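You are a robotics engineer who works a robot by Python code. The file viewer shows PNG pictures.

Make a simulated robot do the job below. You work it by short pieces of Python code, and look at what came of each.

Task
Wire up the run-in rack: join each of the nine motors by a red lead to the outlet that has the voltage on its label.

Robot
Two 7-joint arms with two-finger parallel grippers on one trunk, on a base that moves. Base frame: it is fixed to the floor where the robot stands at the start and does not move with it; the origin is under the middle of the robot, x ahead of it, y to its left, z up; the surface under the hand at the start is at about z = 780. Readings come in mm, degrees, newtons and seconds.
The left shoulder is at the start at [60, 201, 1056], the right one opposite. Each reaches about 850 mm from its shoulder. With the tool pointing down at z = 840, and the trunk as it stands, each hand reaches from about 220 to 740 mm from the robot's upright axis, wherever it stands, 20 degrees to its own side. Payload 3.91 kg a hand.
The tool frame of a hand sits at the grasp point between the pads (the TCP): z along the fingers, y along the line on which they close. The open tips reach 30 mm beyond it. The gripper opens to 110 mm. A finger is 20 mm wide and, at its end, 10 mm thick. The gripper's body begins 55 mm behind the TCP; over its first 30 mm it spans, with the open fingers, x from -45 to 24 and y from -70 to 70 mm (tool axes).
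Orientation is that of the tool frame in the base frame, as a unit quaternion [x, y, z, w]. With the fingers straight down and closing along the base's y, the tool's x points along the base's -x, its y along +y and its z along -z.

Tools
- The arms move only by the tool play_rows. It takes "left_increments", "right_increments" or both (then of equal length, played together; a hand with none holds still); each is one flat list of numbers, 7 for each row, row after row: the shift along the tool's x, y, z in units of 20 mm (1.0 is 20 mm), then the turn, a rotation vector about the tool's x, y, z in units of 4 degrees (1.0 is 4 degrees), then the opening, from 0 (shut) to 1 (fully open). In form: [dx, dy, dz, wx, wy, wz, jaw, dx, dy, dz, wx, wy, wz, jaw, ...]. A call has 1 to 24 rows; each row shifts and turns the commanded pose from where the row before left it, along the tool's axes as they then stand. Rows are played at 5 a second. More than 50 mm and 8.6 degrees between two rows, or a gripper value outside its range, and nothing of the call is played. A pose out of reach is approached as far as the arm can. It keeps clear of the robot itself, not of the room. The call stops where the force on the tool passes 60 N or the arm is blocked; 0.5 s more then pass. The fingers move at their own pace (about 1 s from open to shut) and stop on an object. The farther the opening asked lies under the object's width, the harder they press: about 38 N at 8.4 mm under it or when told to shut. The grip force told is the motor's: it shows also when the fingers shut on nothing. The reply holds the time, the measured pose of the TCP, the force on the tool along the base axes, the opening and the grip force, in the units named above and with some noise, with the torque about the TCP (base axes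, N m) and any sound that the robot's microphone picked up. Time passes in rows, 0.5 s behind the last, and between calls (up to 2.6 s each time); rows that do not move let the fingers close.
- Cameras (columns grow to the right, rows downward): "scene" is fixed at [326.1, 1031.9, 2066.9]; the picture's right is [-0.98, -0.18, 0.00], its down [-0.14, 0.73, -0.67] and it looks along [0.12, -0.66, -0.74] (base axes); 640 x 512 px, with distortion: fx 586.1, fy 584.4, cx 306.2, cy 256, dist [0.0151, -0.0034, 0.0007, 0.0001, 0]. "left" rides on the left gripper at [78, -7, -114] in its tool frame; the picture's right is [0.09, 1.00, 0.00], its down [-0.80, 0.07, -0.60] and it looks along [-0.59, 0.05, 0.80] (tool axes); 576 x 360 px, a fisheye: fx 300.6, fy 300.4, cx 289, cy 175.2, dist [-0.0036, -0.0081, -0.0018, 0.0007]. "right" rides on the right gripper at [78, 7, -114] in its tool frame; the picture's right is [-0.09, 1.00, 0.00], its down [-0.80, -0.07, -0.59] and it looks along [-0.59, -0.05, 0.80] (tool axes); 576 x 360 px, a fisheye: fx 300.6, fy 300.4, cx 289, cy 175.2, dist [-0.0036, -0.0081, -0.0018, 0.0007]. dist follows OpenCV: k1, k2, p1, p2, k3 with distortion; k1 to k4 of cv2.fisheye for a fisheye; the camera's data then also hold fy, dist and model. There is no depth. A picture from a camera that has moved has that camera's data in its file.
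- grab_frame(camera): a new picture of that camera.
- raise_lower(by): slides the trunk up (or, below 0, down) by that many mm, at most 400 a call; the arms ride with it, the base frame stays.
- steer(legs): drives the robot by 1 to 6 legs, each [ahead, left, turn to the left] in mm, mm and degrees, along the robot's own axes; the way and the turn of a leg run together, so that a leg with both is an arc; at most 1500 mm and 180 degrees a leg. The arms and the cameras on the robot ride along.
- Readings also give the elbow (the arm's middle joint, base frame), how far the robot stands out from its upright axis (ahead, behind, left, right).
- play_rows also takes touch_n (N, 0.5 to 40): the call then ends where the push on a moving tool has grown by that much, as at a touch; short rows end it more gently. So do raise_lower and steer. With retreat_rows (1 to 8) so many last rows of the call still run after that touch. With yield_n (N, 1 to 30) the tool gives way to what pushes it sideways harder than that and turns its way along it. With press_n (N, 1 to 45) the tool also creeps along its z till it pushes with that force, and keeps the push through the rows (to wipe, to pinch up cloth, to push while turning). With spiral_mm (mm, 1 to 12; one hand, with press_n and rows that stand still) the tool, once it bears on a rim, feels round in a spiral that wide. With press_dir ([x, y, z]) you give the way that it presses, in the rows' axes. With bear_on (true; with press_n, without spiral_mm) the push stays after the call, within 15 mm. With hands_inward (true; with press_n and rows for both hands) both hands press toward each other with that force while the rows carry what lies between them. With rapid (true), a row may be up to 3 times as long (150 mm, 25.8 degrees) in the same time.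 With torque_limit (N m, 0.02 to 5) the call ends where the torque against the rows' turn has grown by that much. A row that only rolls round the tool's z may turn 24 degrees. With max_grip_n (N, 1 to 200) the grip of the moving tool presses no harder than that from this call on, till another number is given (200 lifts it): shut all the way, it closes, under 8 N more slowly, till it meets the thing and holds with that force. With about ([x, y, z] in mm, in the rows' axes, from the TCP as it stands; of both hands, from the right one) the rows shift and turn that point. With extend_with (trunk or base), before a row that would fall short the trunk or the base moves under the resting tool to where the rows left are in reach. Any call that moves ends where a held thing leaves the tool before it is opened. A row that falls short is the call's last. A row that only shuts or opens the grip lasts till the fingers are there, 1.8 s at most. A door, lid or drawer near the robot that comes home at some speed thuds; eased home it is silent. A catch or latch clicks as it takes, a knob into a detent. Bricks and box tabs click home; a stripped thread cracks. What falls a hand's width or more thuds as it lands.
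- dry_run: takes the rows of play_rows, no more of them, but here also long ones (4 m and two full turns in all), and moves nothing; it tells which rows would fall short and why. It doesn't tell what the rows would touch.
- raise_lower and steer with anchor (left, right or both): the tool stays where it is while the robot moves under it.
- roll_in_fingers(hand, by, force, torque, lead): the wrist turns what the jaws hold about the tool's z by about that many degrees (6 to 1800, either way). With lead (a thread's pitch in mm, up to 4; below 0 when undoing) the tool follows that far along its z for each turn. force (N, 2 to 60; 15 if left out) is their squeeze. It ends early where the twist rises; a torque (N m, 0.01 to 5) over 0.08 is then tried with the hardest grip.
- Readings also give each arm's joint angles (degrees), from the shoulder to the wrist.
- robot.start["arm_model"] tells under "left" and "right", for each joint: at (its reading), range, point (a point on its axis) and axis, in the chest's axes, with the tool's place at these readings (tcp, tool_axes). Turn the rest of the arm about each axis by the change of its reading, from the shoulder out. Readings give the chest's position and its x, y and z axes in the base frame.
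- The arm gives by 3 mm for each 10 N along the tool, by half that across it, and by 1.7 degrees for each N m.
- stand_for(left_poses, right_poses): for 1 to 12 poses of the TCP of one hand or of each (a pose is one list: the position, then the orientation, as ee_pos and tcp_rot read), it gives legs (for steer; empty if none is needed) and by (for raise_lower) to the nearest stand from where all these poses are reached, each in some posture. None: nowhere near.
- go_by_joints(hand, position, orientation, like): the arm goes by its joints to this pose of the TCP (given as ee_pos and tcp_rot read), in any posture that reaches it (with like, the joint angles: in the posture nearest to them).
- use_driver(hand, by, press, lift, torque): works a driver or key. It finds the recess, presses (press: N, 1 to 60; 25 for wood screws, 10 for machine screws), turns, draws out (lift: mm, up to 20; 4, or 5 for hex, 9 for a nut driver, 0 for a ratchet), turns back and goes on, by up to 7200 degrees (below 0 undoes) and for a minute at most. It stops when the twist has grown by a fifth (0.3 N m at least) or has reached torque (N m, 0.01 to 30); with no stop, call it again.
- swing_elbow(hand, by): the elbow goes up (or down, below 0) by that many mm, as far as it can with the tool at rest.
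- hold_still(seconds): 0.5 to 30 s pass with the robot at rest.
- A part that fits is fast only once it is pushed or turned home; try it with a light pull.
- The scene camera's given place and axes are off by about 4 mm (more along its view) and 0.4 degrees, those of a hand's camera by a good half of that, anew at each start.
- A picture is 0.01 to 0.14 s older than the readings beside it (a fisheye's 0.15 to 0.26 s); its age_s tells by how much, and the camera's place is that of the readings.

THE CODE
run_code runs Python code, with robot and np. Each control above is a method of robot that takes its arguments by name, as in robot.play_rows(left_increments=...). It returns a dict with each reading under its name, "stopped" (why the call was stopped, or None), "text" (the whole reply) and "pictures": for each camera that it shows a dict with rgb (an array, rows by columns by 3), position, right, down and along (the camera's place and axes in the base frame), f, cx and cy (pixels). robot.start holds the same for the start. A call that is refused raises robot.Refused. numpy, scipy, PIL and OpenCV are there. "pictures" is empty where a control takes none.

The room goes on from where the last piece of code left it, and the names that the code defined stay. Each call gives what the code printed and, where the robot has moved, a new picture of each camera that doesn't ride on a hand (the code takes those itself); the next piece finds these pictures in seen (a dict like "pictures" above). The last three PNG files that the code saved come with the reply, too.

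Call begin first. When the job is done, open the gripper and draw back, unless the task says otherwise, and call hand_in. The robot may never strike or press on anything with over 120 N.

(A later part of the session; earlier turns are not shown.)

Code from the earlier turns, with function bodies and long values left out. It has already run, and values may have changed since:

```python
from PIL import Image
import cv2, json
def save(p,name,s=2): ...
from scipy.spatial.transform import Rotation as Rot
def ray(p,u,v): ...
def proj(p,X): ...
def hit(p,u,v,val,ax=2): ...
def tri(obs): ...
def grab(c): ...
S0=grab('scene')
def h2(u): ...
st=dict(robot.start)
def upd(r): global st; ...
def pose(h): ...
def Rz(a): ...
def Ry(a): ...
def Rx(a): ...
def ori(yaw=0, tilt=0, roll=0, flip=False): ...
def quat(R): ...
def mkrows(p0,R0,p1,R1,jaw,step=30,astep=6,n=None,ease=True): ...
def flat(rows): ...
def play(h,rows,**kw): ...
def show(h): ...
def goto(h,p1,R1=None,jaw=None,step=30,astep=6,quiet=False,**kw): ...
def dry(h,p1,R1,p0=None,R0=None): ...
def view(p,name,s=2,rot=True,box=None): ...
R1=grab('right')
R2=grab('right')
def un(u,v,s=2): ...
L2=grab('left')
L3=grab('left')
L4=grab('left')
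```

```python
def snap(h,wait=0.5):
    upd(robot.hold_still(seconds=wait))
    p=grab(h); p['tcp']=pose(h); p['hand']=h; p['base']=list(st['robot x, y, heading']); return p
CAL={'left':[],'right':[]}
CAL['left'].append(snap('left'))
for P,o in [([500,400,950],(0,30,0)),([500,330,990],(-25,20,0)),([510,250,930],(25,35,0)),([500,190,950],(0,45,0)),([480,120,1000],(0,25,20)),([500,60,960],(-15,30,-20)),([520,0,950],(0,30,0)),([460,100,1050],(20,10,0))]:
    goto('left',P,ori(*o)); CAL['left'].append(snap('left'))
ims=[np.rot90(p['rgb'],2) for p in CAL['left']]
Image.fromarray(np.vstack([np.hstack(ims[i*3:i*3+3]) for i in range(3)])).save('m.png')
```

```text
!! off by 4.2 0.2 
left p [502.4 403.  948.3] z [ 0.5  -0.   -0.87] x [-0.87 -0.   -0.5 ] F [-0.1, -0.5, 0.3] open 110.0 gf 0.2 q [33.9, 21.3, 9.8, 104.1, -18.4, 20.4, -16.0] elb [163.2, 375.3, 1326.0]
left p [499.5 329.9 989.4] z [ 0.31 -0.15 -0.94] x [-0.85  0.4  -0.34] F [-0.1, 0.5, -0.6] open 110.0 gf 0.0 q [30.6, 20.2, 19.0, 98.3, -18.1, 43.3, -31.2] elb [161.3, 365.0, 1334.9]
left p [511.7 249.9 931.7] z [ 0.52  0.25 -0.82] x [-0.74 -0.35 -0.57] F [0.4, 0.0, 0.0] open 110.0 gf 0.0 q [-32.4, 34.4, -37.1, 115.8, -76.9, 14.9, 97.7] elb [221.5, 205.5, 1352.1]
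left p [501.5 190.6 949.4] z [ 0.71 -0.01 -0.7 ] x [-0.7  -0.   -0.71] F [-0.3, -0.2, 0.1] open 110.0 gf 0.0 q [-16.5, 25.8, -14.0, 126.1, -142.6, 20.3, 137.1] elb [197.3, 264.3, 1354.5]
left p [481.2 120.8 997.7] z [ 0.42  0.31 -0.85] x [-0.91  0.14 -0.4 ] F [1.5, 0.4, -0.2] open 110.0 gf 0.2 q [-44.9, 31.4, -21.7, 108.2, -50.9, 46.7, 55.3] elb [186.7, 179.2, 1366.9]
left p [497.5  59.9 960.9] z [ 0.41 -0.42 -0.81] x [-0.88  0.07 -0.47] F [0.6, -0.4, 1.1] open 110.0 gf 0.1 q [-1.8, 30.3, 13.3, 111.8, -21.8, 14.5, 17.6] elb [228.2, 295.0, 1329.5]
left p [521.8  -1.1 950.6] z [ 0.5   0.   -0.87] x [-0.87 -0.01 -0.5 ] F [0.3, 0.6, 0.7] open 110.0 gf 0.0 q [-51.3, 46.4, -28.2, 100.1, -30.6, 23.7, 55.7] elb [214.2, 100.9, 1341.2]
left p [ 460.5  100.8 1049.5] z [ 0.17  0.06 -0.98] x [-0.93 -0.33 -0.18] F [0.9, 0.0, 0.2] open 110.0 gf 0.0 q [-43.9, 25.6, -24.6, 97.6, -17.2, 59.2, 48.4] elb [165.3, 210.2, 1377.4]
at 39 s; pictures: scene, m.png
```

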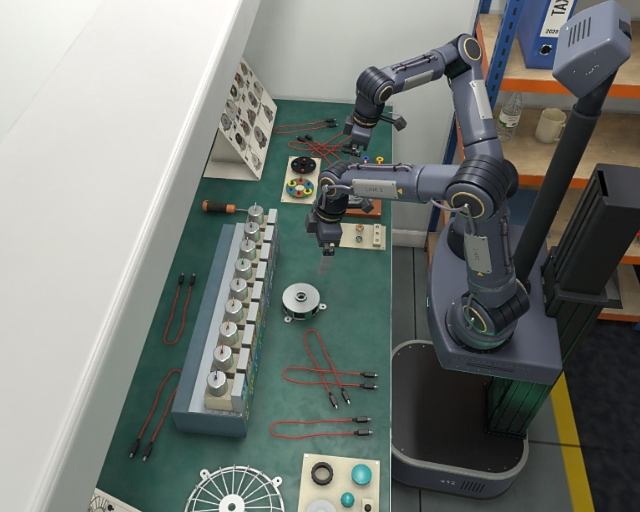

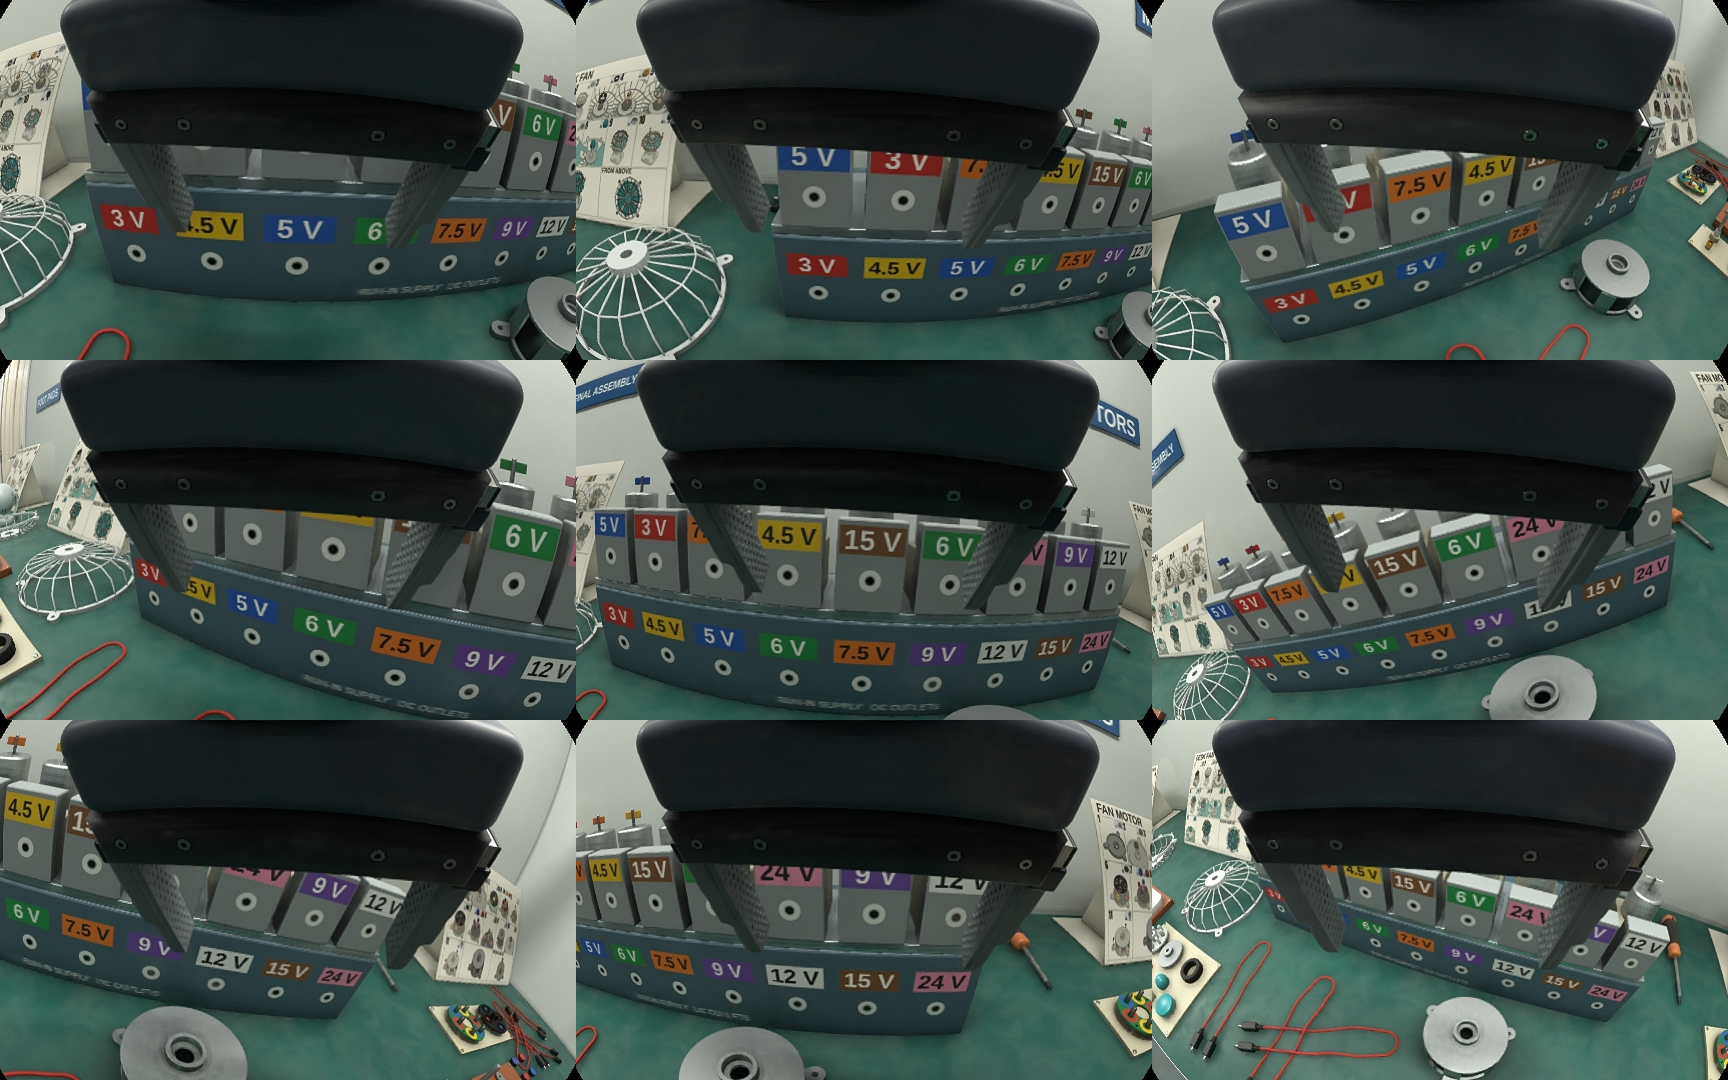

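```python
from scipy.optimize import least_squares
def rect(p,O,ex,ey,w,h,res):
    a=(np.arange(int(w/res))-(int(w/res)-1)/2)*res; b=(np.arange(int(h/res))-(int(h/res)-1)/2)*res
    A,B=np.meshgrid(a,b); X=np.asarray(O,float)+A[...,None]*np.asarray(ex)+B[...,None]*np.asarray(ey)
    uv=proj(p,X).astype(np.float32)
    return cv2.remap(p['rgb'],uv[...,0],uv[...,1],cv2.INTER_CUBIC,borderValue=0),X
def ringfind(p,X0,yaw,sr=8,ro=7.5,ri=3.3):
    ex=Rz(yaw)@np.array([0,-1.,0]); ey=np.array([0,0,-1.]); res=0.25
    im,X=rect(p,X0,ex,ey,2*(sr+11),2*(sr+11),res)
    g=im.astype(np.float32).mean(2)
    n=int(11/res); a=np.arange(-n,n+1)*res; r=np.hypot(*np.meshgrid(a,a))
    T=np.where(r<ri,0.0,np.where(r<ro,1.0,0.45)).astype(np.float32); T=cv2.GaussianBlur(T,(0,0),2.5)
    M=cv2.matchTemplate(g,T,cv2.TM_CCOEFF_NORMED); _,s,_,(i,j)=cv2.minMaxLoc(M)
    if not(0<i<M.shape[1]-1 and 0<j<M.shape[0]-1): return None,0,im
    di=0.5*(M[j,i-1]-M[j,i+1])/(M[j,i-1]-2*M[j,i]+M[j,i+1]); dj=0.5*(M[j-1,i]-M[j+1,i])/(M[j-1,i]-2*M[j,i]+M[j+1,i])
    return X[j+n,i+n]+di*res*ex+dj*res*ey,s,im
yawR=3.5
ey_=Rz(yawR)@np.array([0,1.,0])
SOCK={}
for i in range(9):
    SOCK['o',i]=np.array([593,123,819.])+ey_*64*(5-i); SOCK['m',i]=np.array([593,123,913.])+ey_*64*(5-i)
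im,_=rect(CAL['left'][4],[589,187,880],-ey_,[0,0,-1],640,220,0.4); Image.fromarray(im).save('rect.png')
def detect(pics,thr=0.8,sr=8):
    obs=[]
    for k,p in enumerate(pics):
        for key,X0 in SOCK.items():
            uv=proj(p,X0)
            if not(12<uv[0]<564 and 10<uv[1]<350): continue
            if np.linalg.norm(X0-p['position'])>380: continue
            X,s,_=ringfind(p,X0,yawR,sr)
            if s>thr: obs.append((k,key,proj(p,X),s))
    return obs
obsL=detect(CAL['left']); print(len(obsL), np.percentile([o[3] for o in obsL],[0,25,50,100]))
for key in SOCK:
    o=[(CAL['left'][k],*uv) for k,ky,uv,s in obsL if ky==key]
    if len(o)>1: print(key,*tri(o))
```

```text
83 [0.8  0.84 0.85 0.9 ]
('o', 0) [569.99 442.97 816.78] [0.06, 0.06]
('o', 1) [571.79 377.49 818.41] [0.5, 0.78, 1.24, 1.48]
('m', 1) [573.5  377.36 912.6 ] [0.74, 0.74]
('o', 2) [576.84 313.8  818.2 ] [0.35, 0.73, 1.28, 1.6]
('m', 2) [575.22 313.85 913.54] [0.73, 0.55, 0.88]
('o', 3) [581.8  250.05 818.12] [0.29, 0.67, 1.38, 1.69, 0.46, 0.5, 0.19]
('m', 3) [581.19 249.82 913.14] [0.5, 1.21, 1.51, 1.73, 0.47, 0.62, 0.57, 0.8]
('o', 4) [586.45 186.24 818.03] [0.51, 0.42, 1.45, 1.32, 1.75, 0.32, 0.73, 0.43]
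('m', 4) [586.01 185.87 913.01] [0.65, 1.23, 1.44, 0.68, 0.65, 0.5]
('o', 5) [591.96 122.42 817.88] [0.45, 1.14, 1.61, 0.59, 0.66, 0.43]
('m', 5) [591.5  122.39 912.89] [0.51, 0.36, 1.28, 1.51, 0.33, 0.78]
('o', 6) [596.99  58.34 817.78] [0.65, 0.95, 1.5, 0.51, 0.64, 0.49]
('m', 6) [594.84  58.41 914.06] [0.17, 0.63, 0.2, 0.24, 0.35]
('o', 7) [599.79  -4.94 819.72] [0.1, 0.55, 0.32, 0.16]
('m', 7) [599.87  -5.14 913.98] [0.17, 0.24, 0.12, 0.35]
('o', 8) [604.1  -68.02 820.21] [0.49, 0.3, 0.23]
('m', 8) [604.96 -68.54 913.89] [0.14, 0.42, 0.22, 0.16, 0.55]
at 39 s; pictures: rect.png
```

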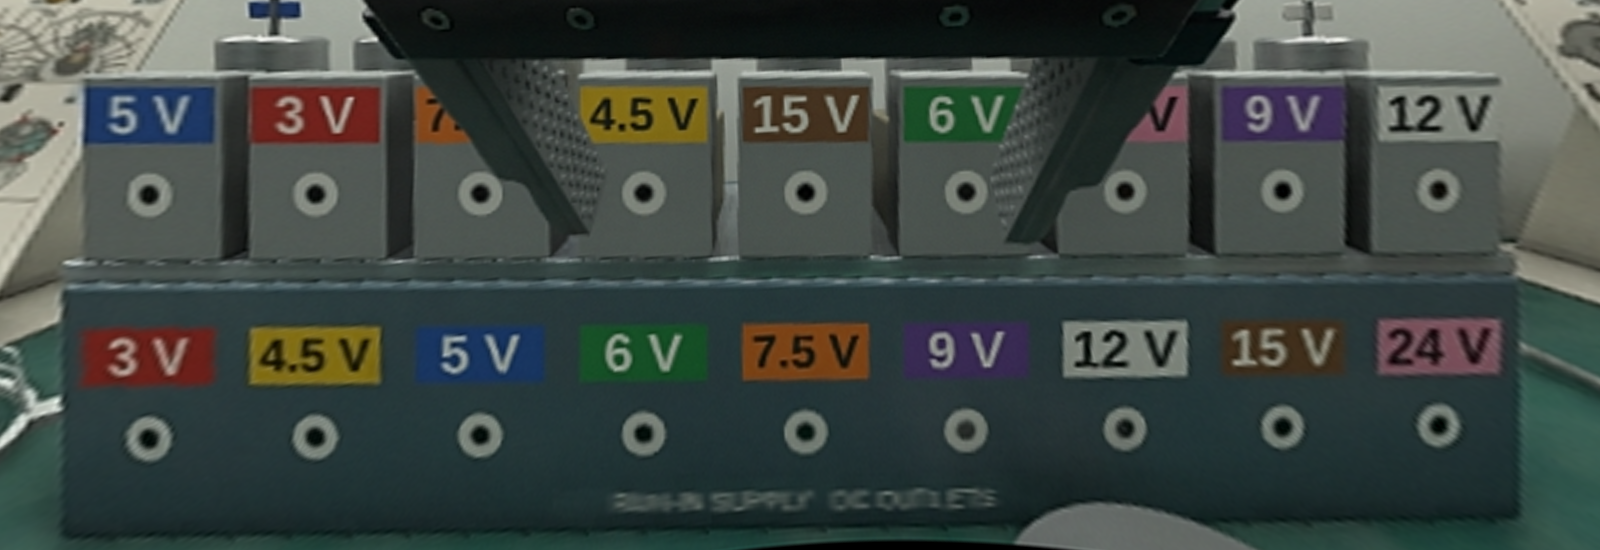

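```python
import copy
def camR(p): return np.stack([p['right'],p['down'],p['along']],1)
def corr(p,c):
    q=dict(p); src=p.get('raw',p); Rc=camR(src); Rn=Rc@Rot.from_rotvec(np.radians(c[3:6])).as_matrix()
    q['raw']={k:src[k] for k in ['position','right','down','along']}
    q['position']=src['position']+Rc@c[:3]; q['right'],q['down'],q['along']=Rn.T; return q
def rackpts(v):
    O=v[:3]; e=Rz(v[3])@np.array([0,1.,0]); n=Rz(v[3])@np.array([1.,0,0])
    S={}
    for i in range(9):
        S['o',i]=O+e*v[4]*(4-i); S['m',i]=S['o',i]+np.array([0,0,v[5]])+n*v[6]
    return S
def setrack(v):
    global SOCK,yawR,RV
    RV=np.array(v); SOCK=rackpts(RV); yawR=RV[3]
setrack([586.4,186.1,818.2,4.2,64,95,0])
def det(pics,thr=0.8,sr=8):
    obs=[]
    for k,p in enumerate(pics):
        for key,X0 in SOCK.items():
            uv=proj(p,X0)
            if not(12<uv[0]<564 and 10<uv[1]<350): continue
            if np.linalg.norm(X0-p['position'])>380: continue
            X,s,_=ringfind(p,X0,yawR,sr,ro=8.7,ri=3.7)
            if s>thr: obs.append((k,key,proj(p,X),s))
    return obs
def ba(pics,obs):
    def res(x):
        S=rackpts(x[6:]); Q=[corr(p,x[:6]) for p in pics]
        return np.concatenate([np.concatenate([proj(Q[k],S[key])-uv for k,key,uv,s in obs]),x[:3]/10,x[3:6]/1.5])
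    s=least_squares(res,np.r_[np.zeros(6),RV],loss='soft_l1',f_scale=0.5)
    r=s.fun[:-6].reshape(-1,2); print('cam',s.x[:6],'rack',s.x[6:],'rms',np.sqrt((r**2).mean()))
    for k in range(len(pics)):
        m=[i for i,o in enumerate(obs) if o[0]==k]
        if m: print(k,len(m),r[m].mean(0),r[m].std(0))
    return s.x
obsL=det(CAL['left'],0.86); print(len(obsL), np.percentile([o[3] for o in obsL],[0,25,50,100]))
xL=ba(CAL['left'],obsL)
```

```text
96 [0.9  0.97 0.97 0.99]
cam [ 0.19 -0.2  -2.35 -0.12  0.13 -0.06] rack [584.88 186.89 818.98   4.56  64.04  95.12  -0.3 ] rms 0.572337227056489
0 8 [-0.08 -0.36] [0.51 0.63]
1 10 [0.02 0.18] [0.17 0.03]
2 10 [-0.23  0.53] [0.19 0.11]
3 11 [-0.46 -0.05] [0.09 0.1 ]
4 17 [1.52 0.04] [0.44 0.16]
5 12 [ 0.05 -0.38] [0.17 0.19]
6 11 [-0.2  -0.16] [0.17 0.11]
7 11 [-0.25 -0.05] [0.09 0.15]
8 6 [0.46 0.21] [0.21 0.02]
at 39 s; pictures: none, as the robot has not moved
```

```python
CC={'left':xL[:6].copy(),'right':np.zeros(6)}
setrack(xL[6:])
goto('left',[420,420,1080],ori(0,10))
for P,o in [([500,-100,980],(10,25,0)),([520,-40,920],(0,30,0)),([500,20,960],(25,35,0)),([500,100,950],(0,40,0)),([480,140,1000],(0,25,-20)),([500,60,960],(-15,30,15)),([520,120,920],(5,20,0)),([460,0,1050],(20,10,0))]:
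    goto('right',P,ori(*o)); CAL['right'].append(snap('right',0.8))
obsR=det(CAL['right'],0.86); print(len(obsR))
xR=ba(CAL['right'],obsR)
ims=[np.rot90(p['rgb'],2) for p in CAL['right']]
Image.fromarray(np.vstack([np.hstack(ims[i*3:i*3+3]) for i in range(2)])).save('m.png')
```

```text
!! off by 4.1 0.5 
left p [ 416.6  422.2 1079.1] z [ 0.17  0.   -0.99] x [-0.99 -0.   -0.17] F [-0.4, 0.7, 0.4] open 110.0 gf 0.0 q [-9.5, 7.6, -35.3, 92.4, -10.4, 64.0, -23.4] elb [104.1, 310.2, 1371.3]
right p [ 501.1 -100.3  978.5] z [ 0.42  0.07 -0.9 ] x [-0.89 -0.16 -0.43] F [0.4, 0.2, -0.2] open 110.2 gf 0.1 q [30.0, 51.5, 71.1, 108.6, -86.7, 69.1, 61.9] elb [288.1, -398.4, 1209.6]
right p [520.7 -39.4 919.8] z [ 0.49 -0.   -0.87] x [-0.87 -0.   -0.49] F [-0.2, -0.6, 1.1] open 110.2 gf 0.1 q [15.9, 61.5, 59.1, 105.5, -102.2, 70.5, 85.5] elb [348.7, -331.7, 1180.3]
right p [499.4  20.  961.3] z [ 0.52  0.24 -0.82] x [-0.74 -0.34 -0.58] F [0.6, 0.6, 0.2] open 110.2 gf 0.1 q [15.6, 59.7, 64.6, 109.1, -102.2, 61.6, 68.0] elb [342.0, -335.2, 1186.3]
!! off by 3.1 0.2 
right p [502.1 102.1 949.2] z [ 0.64  0.   -0.77] x [-0.77 -0.   -0.64] F [-0.3, -0.5, -0.5] open 110.2 gf 0.1 q [-7.2, 69.9, 56.6, 96.7, -110.5, 80.5, 100.0] elb [374.7, -202.4, 1181.5]
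!! off by 3.5 0.3 
right p [ 479.2  136.6 1000.6] z [ 0.42 -0.32 -0.85] x [-0.91 -0.14 -0.39] F [0.1, -0.5, -0.5] open 110.2 gf 0.0 q [-24.8, 72.8, 55.7, 69.6, -89.8, 101.8, 76.7] elb [353.2, -112.0, 1197.9]
right p [499.   59.4 961. ] z [ 0.54  0.09 -0.84] x [-0.8   0.35 -0.48] F [0.1, -0.2, -0.1] open 110.2 gf 0.1 q [2.6, 64.3, 61.5, 101.0, -102.0, 74.0, 113.0] elb [367.7, -262.3, 1188.8]
right p [519.9 119.5 917.7] z [ 0.34  0.03 -0.94] x [-0.94 -0.08 -0.34] F [-0.1, -1.2, -0.9] open 110.2 gf 0.1 q [-7.5, 75.6, 58.6, 78.7, -91.6, 77.7, 76.3] elb [385.4, -191.7, 1149.9]
right p [ 459.2    1.1 1051.4] z [ 0.16  0.06 -0.98] x [-0.93 -0.34 -0.18] F [-0.8, 0.1, 0.0] open 110.2 gf 0.0 q [9.7, 56.3, 76.2, 91.4, -69.6, 90.8, 53.3] elb [335.1, -310.0, 1218.4]
71
cam [-1.35 -0.75  1.08 -0.15  0.14 -0.29] rack [585.11 186.03 820.88   4.58  63.87  94.88  -0.41] rms 0.6002406976700834
0 6 [ 1.63 -1.4 ] [0.28 0.21]
1 8 [-0.53  0.62] [0.19 0.19]
2 9 [-0.28 -0.14] [0.06 0.08]
3 13 [ 0.05 -0.15] [0.34 0.13]
4 12 [-0.25  0.24] [0.07 0.1 ]
5 10 [-0.14  0.04] [0.3  0.13]
6 10 [ 0.93 -0.1 ] [0.27 0.11]
7 3 [0.52 0.37] [0.08 0.06]
at 61 s; pictures: scene, m.png
```

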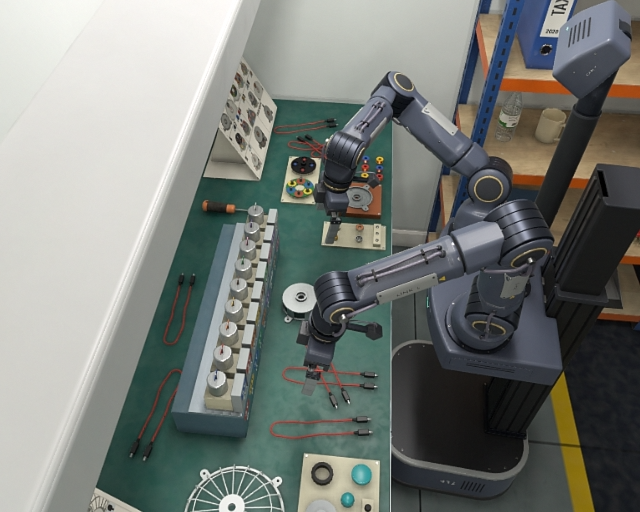

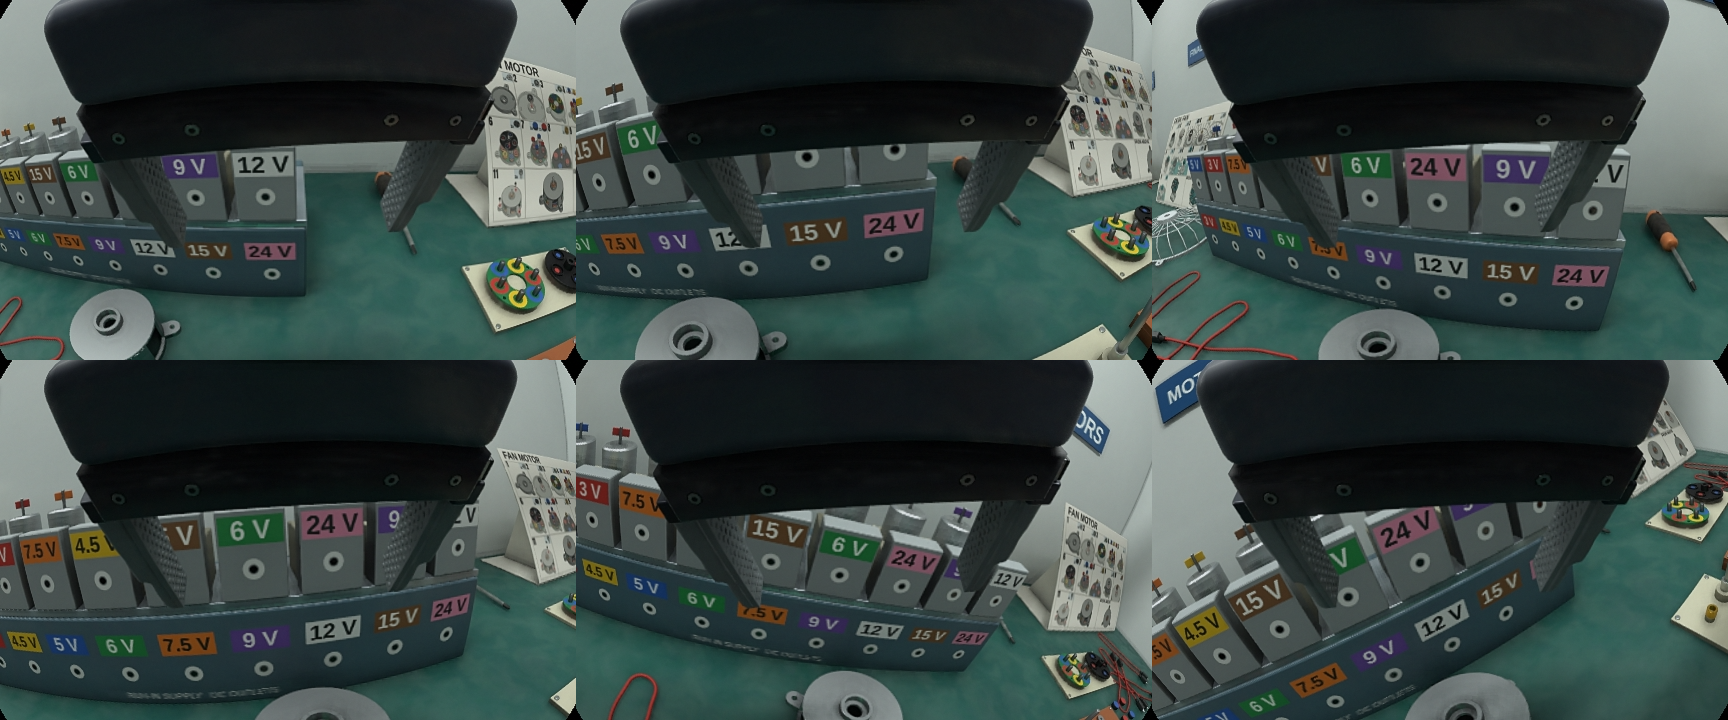

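```python
CC['right']=xR[:6].copy()
RVH={'left':xL[6:].copy(),'right':xR[6:].copy()}
_snap=snap
def snap(h,wait=0.6): return corr(_snap(h,wait),CC[h])
from PIL import ImageDraw
def topview(p,c,w,h,z,res,name=None,grid=20,yaw=0):
    # picture up = +x, left = +y
    ex=Rz(yaw)@np.array([0,-1.,0]); ey=Rz(yaw)@np.array([-1.,0,0])
    im,X=rect(p,[c[0],c[1],z],ex,ey,w,h,res); I=Image.fromarray(im); d=ImageDraw.Draw(I)
    if grid and yaw==0:
        W,H=I.size
        for y in np.arange(np.ceil((c[1]-w/2)/grid)*grid,c[1]+w/2,grid):
            u=(c[1]-y)/res+(W-1)/2; d.line([u,0,u,8],fill=(255,255,0)); d.text((u-8,9),str(int(y)),fill=(255,255,0))
            for x in np.arange(np.ceil((c[0]-h/2)/grid)*grid,c[0]+h/2,grid):
                v=(c[0]-x)/res+(H-1)/2; d.ellipse([u-1,v-1,u+1,v+1],fill=(255,255,0))
        for x in np.arange(np.ceil((c[0]-h/2)/grid)*grid,c[0]+h/2,grid):
            v=(c[0]-x)/res+(H-1)/2; d.line([0,v,8,v],fill=(255,255,0)); d.text((10,v-5),str(int(x)),fill=(255,255,0))
    if name: I.save(name)
    return I
cl=[corr(p,CC['left']) for p in CAL['left']]
def mu(u,v,k): return (575-(u-576*(k%3)),359-(v-360*(k//3)))
print('hub',tri([(cl[2],*mu(1620,262,2)),(cl[5],*mu(1543,692,5)),(cl[6],*mu(184,1052,6)),(cl[8],*mu(1466,1031,8))]))
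L2c=corr(L2,CC['left']);L3c=corr(L3,CC['left'])
print('tip c2',tri([(L2c,*un(395,683)),(L3c,*un(514,667))]))
topview(L3c,[320,398],120,120,793,0.15,'t1.png',10)
topview(cl[8],[480,90],200,200,823,0.25,'t2.png',20)
```

```text
hub (array([507.73,  83.12, 824.77]), [0.24, 1.89, 1.89, 0.33])
tip c2 (array([276.98, 413.13, 789.45]), [0.52, 0.52])
at 61 s; pictures: t1.png, t2.png
```

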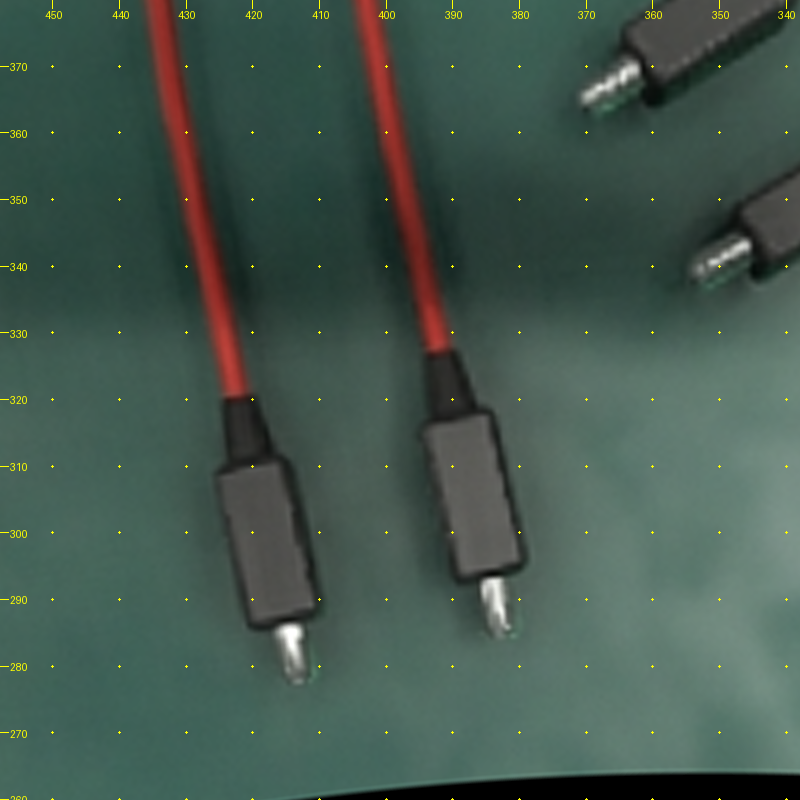

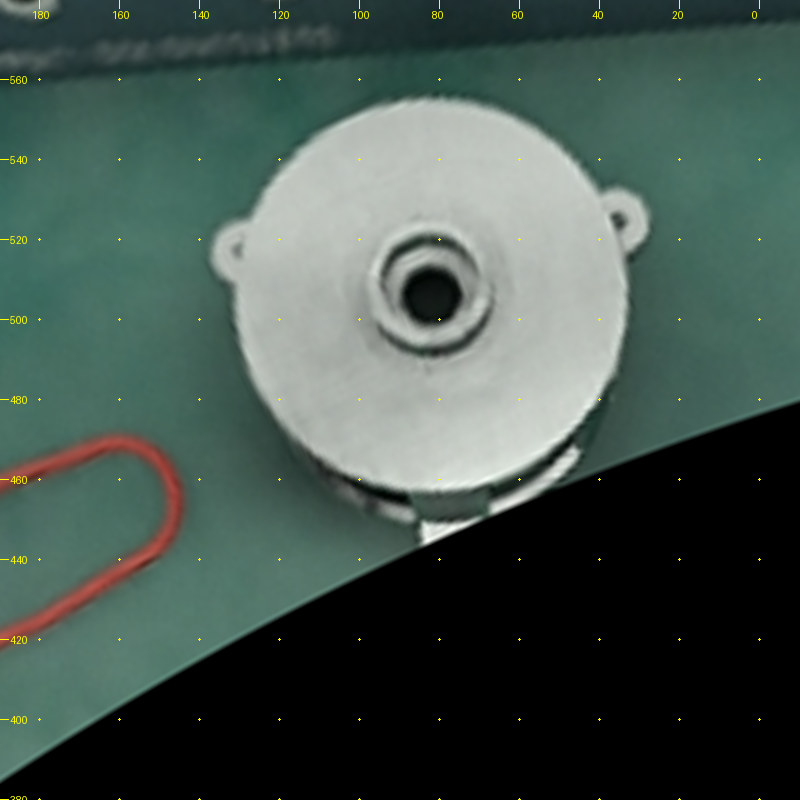

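```python
cr=[corr(p,CC['right']) for p in CAL['right']]
ims=[]
for z in [812,817,822]:
    row=[np.array(topview(p,[510,82],130,130,z,0.35,grid=20)) for p in (cl[8],cl[2],cr[0],cl[6])]
    ims.append(np.hstack(row))
Image.fromarray(np.vstack(ims)).save('m.png')
```

```text
at 61 s; pictures: m.png
```

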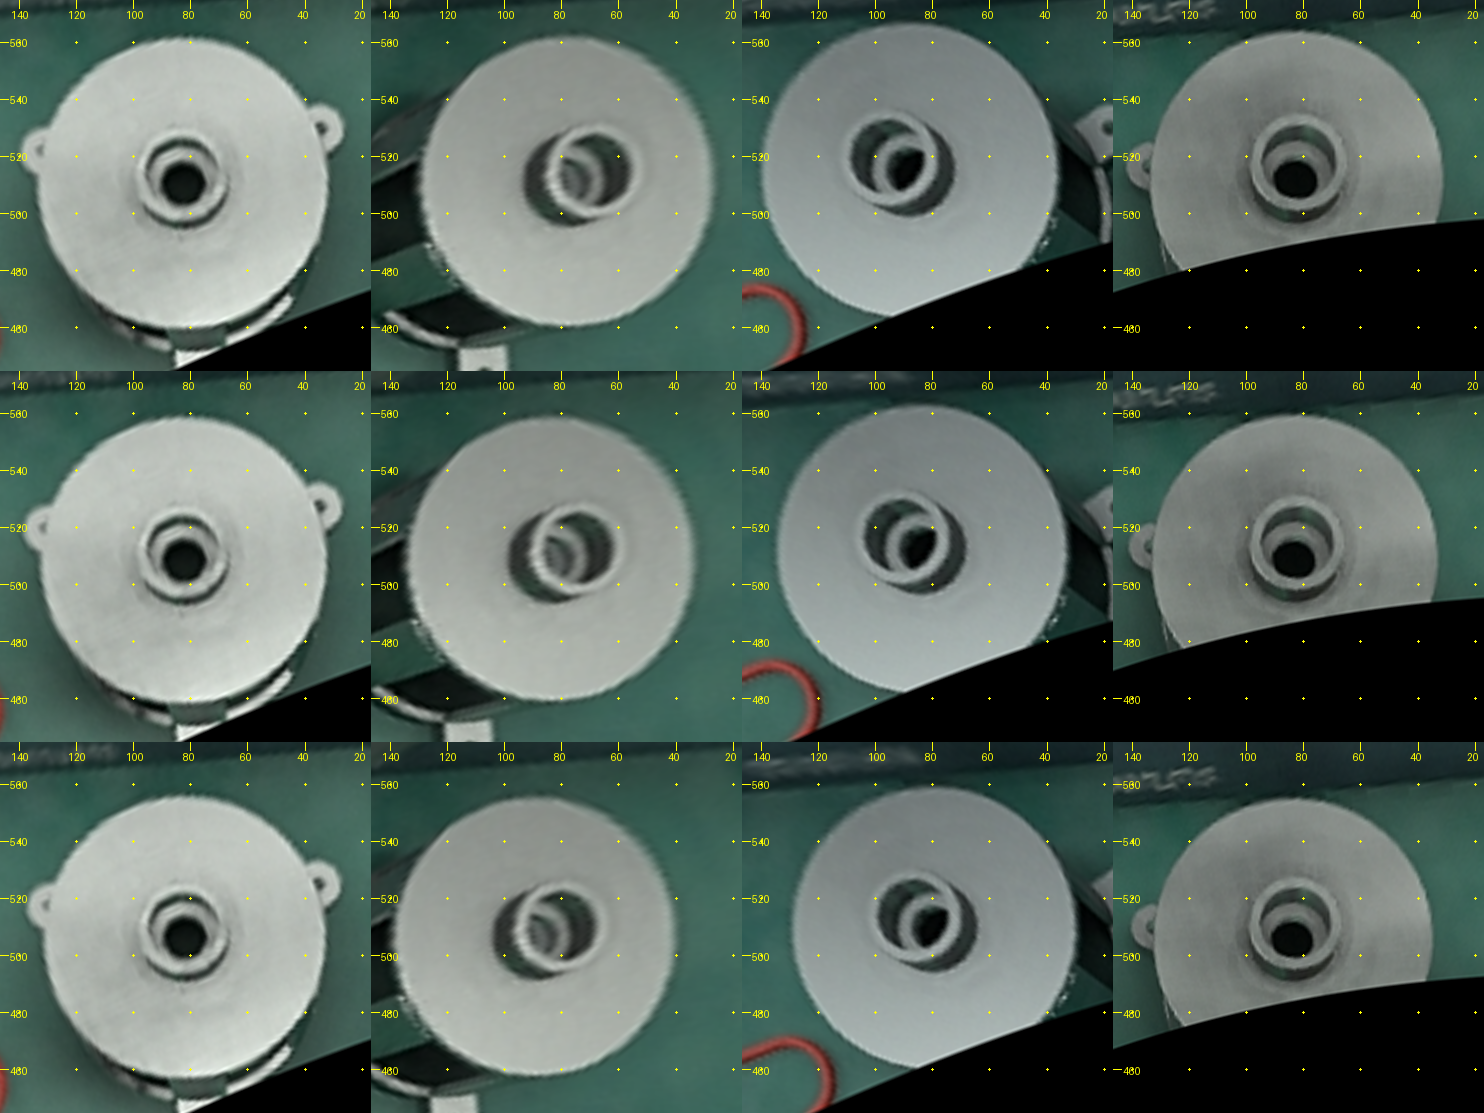

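```python
goto('right',[440,-300,1050],ori(-20,0))
dry('right',[470,-560,1000],ori(-45,-10))
goto('right',[470,-560,1000],ori(-45,-10))
Rr=snap('right'); view(Rr,'r.png')
topview(Rr,[500,-600],520,460,786,0.5,'t1.png',40)
```

```text
right p [ 440.9 -299.9 1049.5] z [ 0.  0. -1.] x [-0.94  0.34 -0.  ] F [0.1, -0.2, -0.5] open 110.2 gf 0.0 q [58.7, 41.9, 87.3, 95.2, -59.0, 95.0, 52.7] elb [177.7, -469.0, 1225.6]
every row is in reach
!! off by 4.4 0.6 
right p [ 465.8 -561.  1000.6] z [-0.13  0.12 -0.98] x [-0.69  0.7   0.18] F [-0.2, 0.2, 0.2] open 110.2 gf 0.0 q [59.5, 52.0, 68.4, 47.5, -63.6, 105.0, 28.3] elb [196.4, -488.1, 1172.9]
at 67 s; pictures: scene, r.png, t1.png
```

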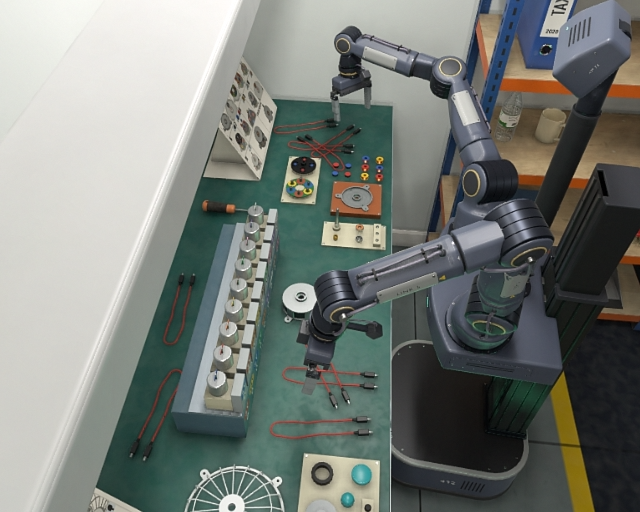

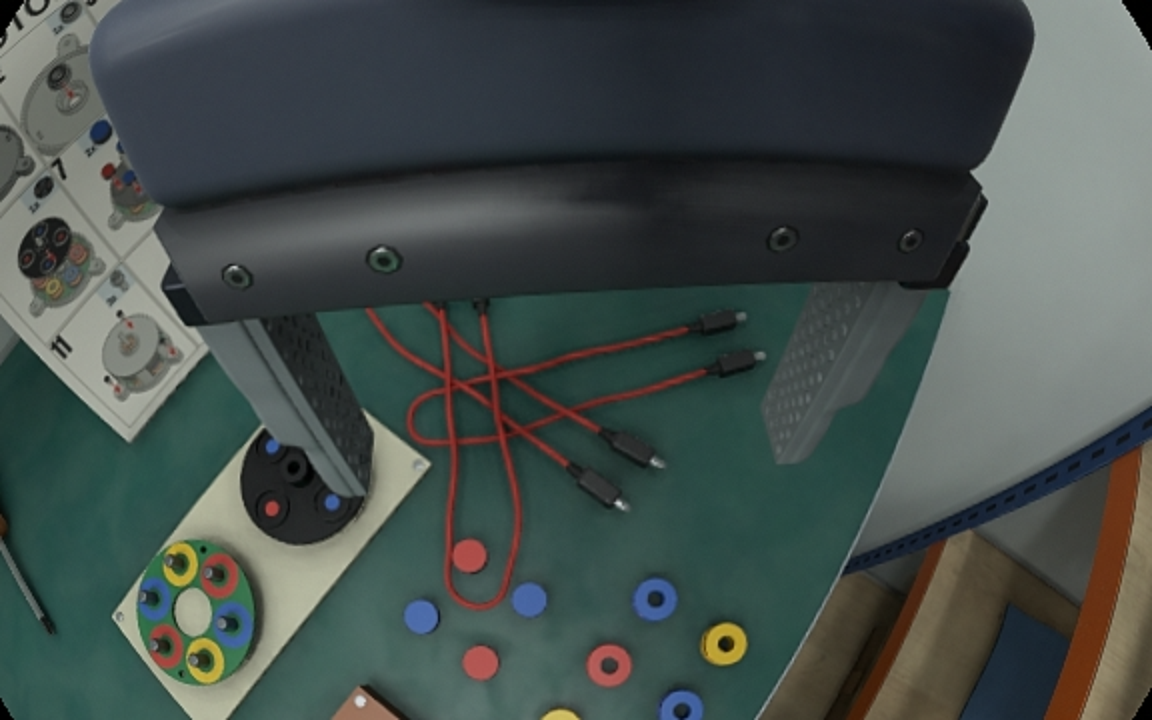

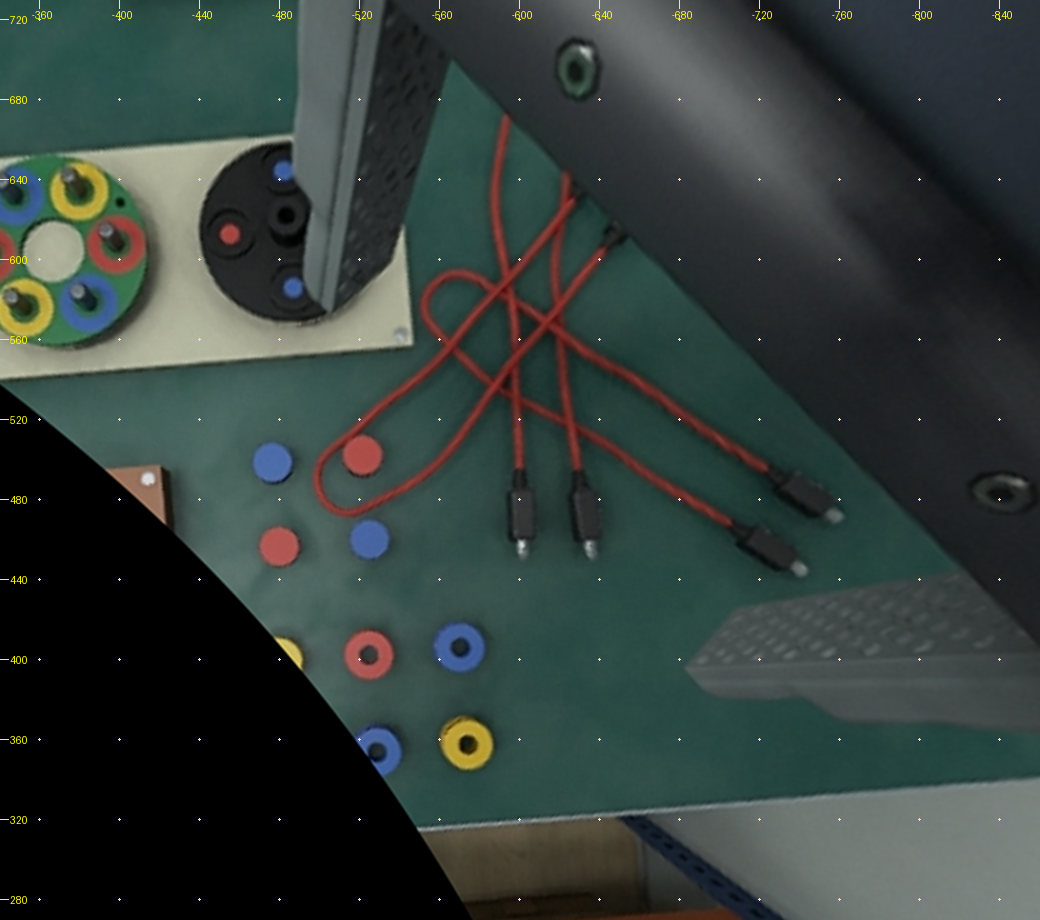

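```python
goto('right',[400,-330,1080],ori(-20,0))
AM=robot.start['arm_model']
def fk(h,q,full=False):
    m=AM[h]; R=np.eye(3); t=np.zeros(3); pts=[];axs=[]
    for i in range(7):
        a=np.array(m['axis'][i]);a/=np.linalg.norm(a); p=np.array(m['point'][i])
        pts.append(R@p+t); axs.append(R@a)
        Ri=Rot.from_rotvec(a*np.radians(q[i]-m['at'][i])).as_matrix()
        t=R@(p-Ri@p)+t; R=R@Ri
    C=np.array(st['chest axes']).T; c=np.array(st['chest position'])
    P=C@(R@np.array(m['tcp'])+t)+c; RR=C@R@np.array(m['tool_axes']).T
    if full: return P,RR,np.array([C@p+c for p in pts]),np.array([C@a for a in axs])
    return P,RR
def ik(h,P,R,q0,w=0.02,ez=None):
    rg=np.array(AM[h]['range'],float); q0=np.clip(np.array(q0,float),rg[:,0]+3,rg[:,1]-3)
    def f(q):
        p,r,pts,_=fk(h,q,True)
        e=[p-P,np.degrees(Rot.from_matrix(R.T@r).as_rotvec())*3,(q-q0)*w]
        if ez is not None: e.append([(pts[3,2]-ez)*0.2])
        return np.concatenate(e)
    s=least_squares(f,q0,bounds=(rg[:,0]+2,rg[:,1]-2)); return s.x,np.linalg.norm(s.fun[:6])
for h in ['left','right']:
    P,R=fk(h,st[h+'_joint angles']); print(P,pose(h)[0],np.degrees(Rot.from_matrix(R.T@pose(h)[1]).magnitude()))
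def tcpG(G,R): return np.asarray(G,float)-R[:,2]*30
qL=[-50,45,-75,105,70,70,-50]
for ez in [1320,1250,1180]:
  for G,o in [([545,442,819],(4.5,30)),([555,250,819],(4.5,30)),([580,-68,819],(4.5,30)),([555,314,914],(4.5,30)),([300,418,788],(190,30)),([300,418,788],(90,30)),([300,418,788],(-90,30))]:
    R=ori(*o); 
    for q0 in ([-50,45,-75,105,70,70,-50],[-50,45,-75,105,70,70,120]):
        q,e=ik('left',tcpG(G,R),R,q0,ez=ez)
        if e<1: print(ez,G,o,q,round(e,1),fk('left',q,True)[2][3]); break
    else: print(ez,G,o,'none')
```

```text
!! off by 3.9 0.3 
right p [ 397.7 -331.5 1082.7] z [ 0.  0. -1.] x [-0.94  0.34 -0.  ] F [0.2, 0.3, 0.3] open 110.2 gf 0.1 q [73.2, 31.5, 93.8, 97.8, -49.8, 93.2, 44.2] elb [110.5, -460.3, 1269.4]
[ 416.09  421.01 1079.76] [ 416.7  421.7 1079.7] 0.23047299363356996
[ 396.06 -331.39 1083.33] [ 397.7 -331.5 1082.7] 0.1266160890502612
1320 [545, 442, 819] (4.5, 30) none
1320 [555, 250, 819] (4.5, 30) [ -18.02   47.02  -33.56  108.25  118.03    4.61 -117.27] 0.7 [ 295.01  207.53 1298.63]
1320 [580, -68, 819] (4.5, 30) none
1320 [555, 314, 914] (4.5, 30) [-35.23  47.47 -68.67 104.86  70.72  30.61 -67.62] 0.0 [ 263.31  143.75 1319.84]
1320 [300, 418, 788] (190, 30) none
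1320 [300, 418, 788] (90, 30) [ -1.77  39.59 -31.93 131.55  76.46 -27.03 -10.03] 0.7 [ 275.18  283.46 1302.89]
1320 [300, 418, 788] (-90, 30) none
1250 [545, 442, 819] (4.5, 30) [ -5.93  54.56 -59.17  95.75  89.23  36.37 -96.01] 0.0 [ 333.8   240.88 1249.79]
1250 [555, 250, 819] (4.5, 30) [-37.15  65.82 -64.58 108.25 104.57  30.31 -85.65] 0.0 [ 305.65   72.94 1249.85]
1250 [580, -68, 819] (4.5, 30) [-51.39  70.99 -31.03  82.15 -18.2   21.22  58.37] 0.2 [ 259.29    3.54 1244.98]
1250 [555, 314, 914] (4.5, 30) [-39.88  66.64 -88.19 104.86  89.73  51.52 -73.06] 0.0 [ 297.99   59.44 1250.06]
1250 [300, 418, 788] (190, 30) [  3.5   51.34 -46.15  96.59   6.04  58.24 150.12] 0.1 [ 323.34  287.97 1248.73]
1250 [300, 418, 788] (90, 30) [-26.95  62.57 -65.33 131.5  129.17   6.5  -50.02] 0.1 [ 327.31  126.08 1248.83]
1250 [300, 418, 788] (-90, 30) [  64.51   35.85   13.51  100.2    -2.4    52.75 -141.35] 0.1 [ 145.04  462.27 1251.96]
1180 [545, 442, 819] (4.5, 30) [-12.94  71.74 -80.65  95.75 103.68  56.05 -92.94] 0.0 [ 372.75  169.23 1180.05]
1180 [555, 250, 819] (4.5, 30) [-42.42  81.53 -79.58 108.25 109.6   47.44 -77.31] 0.0 [ 306.7     5.6  1180.03]
1180 [580, -68, 819] (4.5, 30) [-66.68  86.82 -61.4   82.12  56.4   29.81   5.16] 0.0 [ 193.47  -84.37 1179.76]
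1180 [555, 314, 914] (4.5, 30) [-38.87  80.49 -99.86 104.86  99.46  66.52 -71.66] 0.0 [ 319.46   23.03 1180.13]
1180 [300, 418, 788] (190, 30) [  63.79   49.91   42.86   96.55  -56.35   80.84 -161.89] 0.0 [ 174.08  493.02 1180.84]
1180 [300, 418, 788] (90, 30) [-32.74  78.63 -76.86 131.52 104.38  23.54 -18.04] 0.0 [ 338.63   54.88 1179.99]
1180 [300, 418, 788] (-90, 30) [  91.54   48.25   54.23  100.21  -35.51   60.56 -114.6 ] 0.1 [  53.09  514.46 1180.83]
at 69 s; pictures: scene
```

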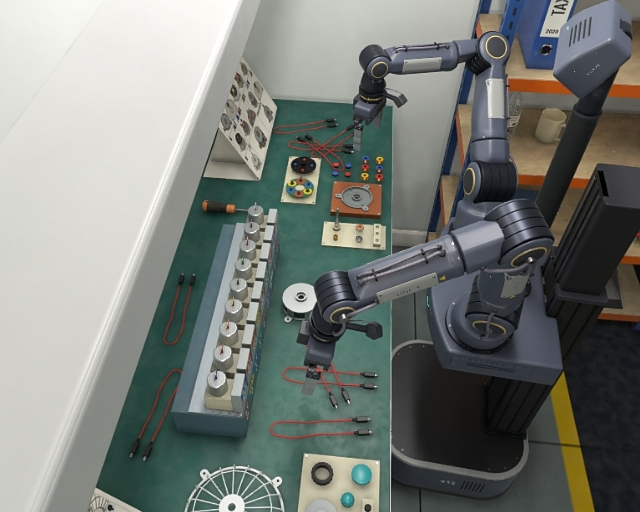

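```python
qL=[50,45,70,105,-80,70,50]
for ez in [1250,1200]:
  for G,o in [([545,442,819],(4.5,30)),([555,250,819],(4.5,30)),([580,-68,819],(4.5,30)),([555,314,914],(4.5,30)),([300,418,788],(190,30)),([300,418,788],(90,30)),([300,418,788],(-90,30)),([305,387,788],(190,30)),([305,270,788],(190,30)),([350,335,788],(120,30))]:
    R=ori(*o)
    for q0 in (qL,[50,45,70,105,-60,70,-150],[50,45,70,105,-60,70,150]):
        q,e=ik('left',tcpG(G,R),R,q0,ez=ez)
        if e<1: print(ez,G,o,q,round(e,1),fk('left',q,True)[2][3]); break
    else: print(ez,G,o,'none')
R=ori(0,15); q,e=ik('left',np.array([420,380,1000]),R,qL,ez=1250); print(q,e)
r=upd(robot.go_by_joints(hand='left',position=[420,380,1000],orientation=quat(R),like=q.tolist())); show('left')
```

```text
1250 [545, 442, 819] (4.5, 30) [ 44.72  39.58  17.96  95.76 -52.7   13.79  12.75] 0.1 [ 212.89  432.12 1248.68]
1250 [555, 250, 819] (4.5, 30) [  25.1    44.15   22.97  108.24 -104.27   28.83   82.54] 0.0 [ 273.1   377.39 1249.5 ]
1250 [580, -68, 819] (4.5, 30) [-36.59  66.18  -7.44  82.13 -60.41  31.54  86.19] 0.1 [ 308.12   74.02 1247.39]
1250 [555, 314, 914] (4.5, 30) [ 50.83  38.2   54.16 104.85 -82.56  42.03  49.1 ] 0.0 [ 191.89  443.74 1249.87]
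1250 [300, 418, 788] (190, 30) [ 21.94  42.95 -17.88  96.44 -18.36  60.25 170.  ] 0.4 [ 273.5   366.11 1258.81]
1250 [300, 418, 788] (90, 30) [  49.57   38.46   27.41  131.5  -106.47   60.62  157.52] 0.0 [ 196.22  441.52 1249.64]
1250 [300, 418, 788] (-90, 30) [  67.86   36.37   18.11  100.26   -5.78   52.86 -138.54] 0.1 [ 135.39  468.18 1247.89]
1250 [305, 387, 788] (190, 30) [  40.07   42.18   12.55   99.53  -37.44   66.24 -170.  ] 0.6 [ 233.54  423.57 1241.11]
1250 [305, 270, 788] (190, 30) [  26.57   43.96   12.95  109.14  -33.54   59.96 -154.34] 0.1 [ 269.71  382.44 1248.51]
1250 [350, 335, 788] (120, 30) [ 17.45  45.25  10.87 113.49 -68.06  61.77 170.  ] 0.7 [ 288.88  349.63 1254.78]
1200 [545, 442, 819] (4.5, 30) [ 61.74  46.62  43.93  95.75 -80.5   27.4   29.27] 0.0 [ 176.16  483.33 1199.81]
1200 [555, 250, 819] (4.5, 30) [  39.1    50.83   42.47  108.24 -107.66   41.63   76.22] 0.0 [ 263.23  428.89 1199.83]
1200 [580, -68, 819] (4.5, 30) [-16.15  69.04  24.36  82.11 -89.16  51.59  94.33] 0.0 [ 363.07  159.38 1199.65]
1200 [555, 314, 914] (4.5, 30) [ 58.04  47.11  68.19 104.85 -90.76  53.    49.97] 0.0 [ 190.94  476.69 1199.99]
1200 [300, 418, 788] (190, 30) [  59.14   47.05   35.38   96.58  -51.82   76.87 -164.79] 0.1 [ 186.79  478.91 1199.43]
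1200 [300, 418, 788] (90, 30) [  64.86   46.21   46.02  131.5  -109.52   73.87  152.88] 0.0 [ 163.51  488.15 1199.91]
1200 [300, 418, 788] (-90, 30) [  87.75   44.84   47.6   100.24  -29.57   57.99 -119.22] 0.1 [  69.19  506.38 1199.34]
1200 [305, 387, 788] (190, 30) [  56.36   47.47   35.9    99.38  -51.24   75.89 -159.91] 0.1 [ 197.86  473.59 1199.45]
1200 [305, 270, 788] (190, 30) [  43.94   49.8    36.09  109.13  -48.47   69.9  -141.79] 0.0 [ 245.78  443.53 1199.45]
1200 [350, 335, 788] (120, 30) none
[ 85.52  34.95  88.85 107.91 -61.24  66.24  19.82] 0.013561408667569285
left p [421.1 380.3 999.3] z [ 0.26  0.   -0.97] x [-0.97  0.   -0.26] F [-0.6, 0.1, 0.0] open 110.0 gf 0.1 q [85.6, 31.3, 86.3, 108.2, -58.0, 63.0, 17.9] elb [73.9, 465.2, 1265.7]
at 73 s; pictures: scene
```

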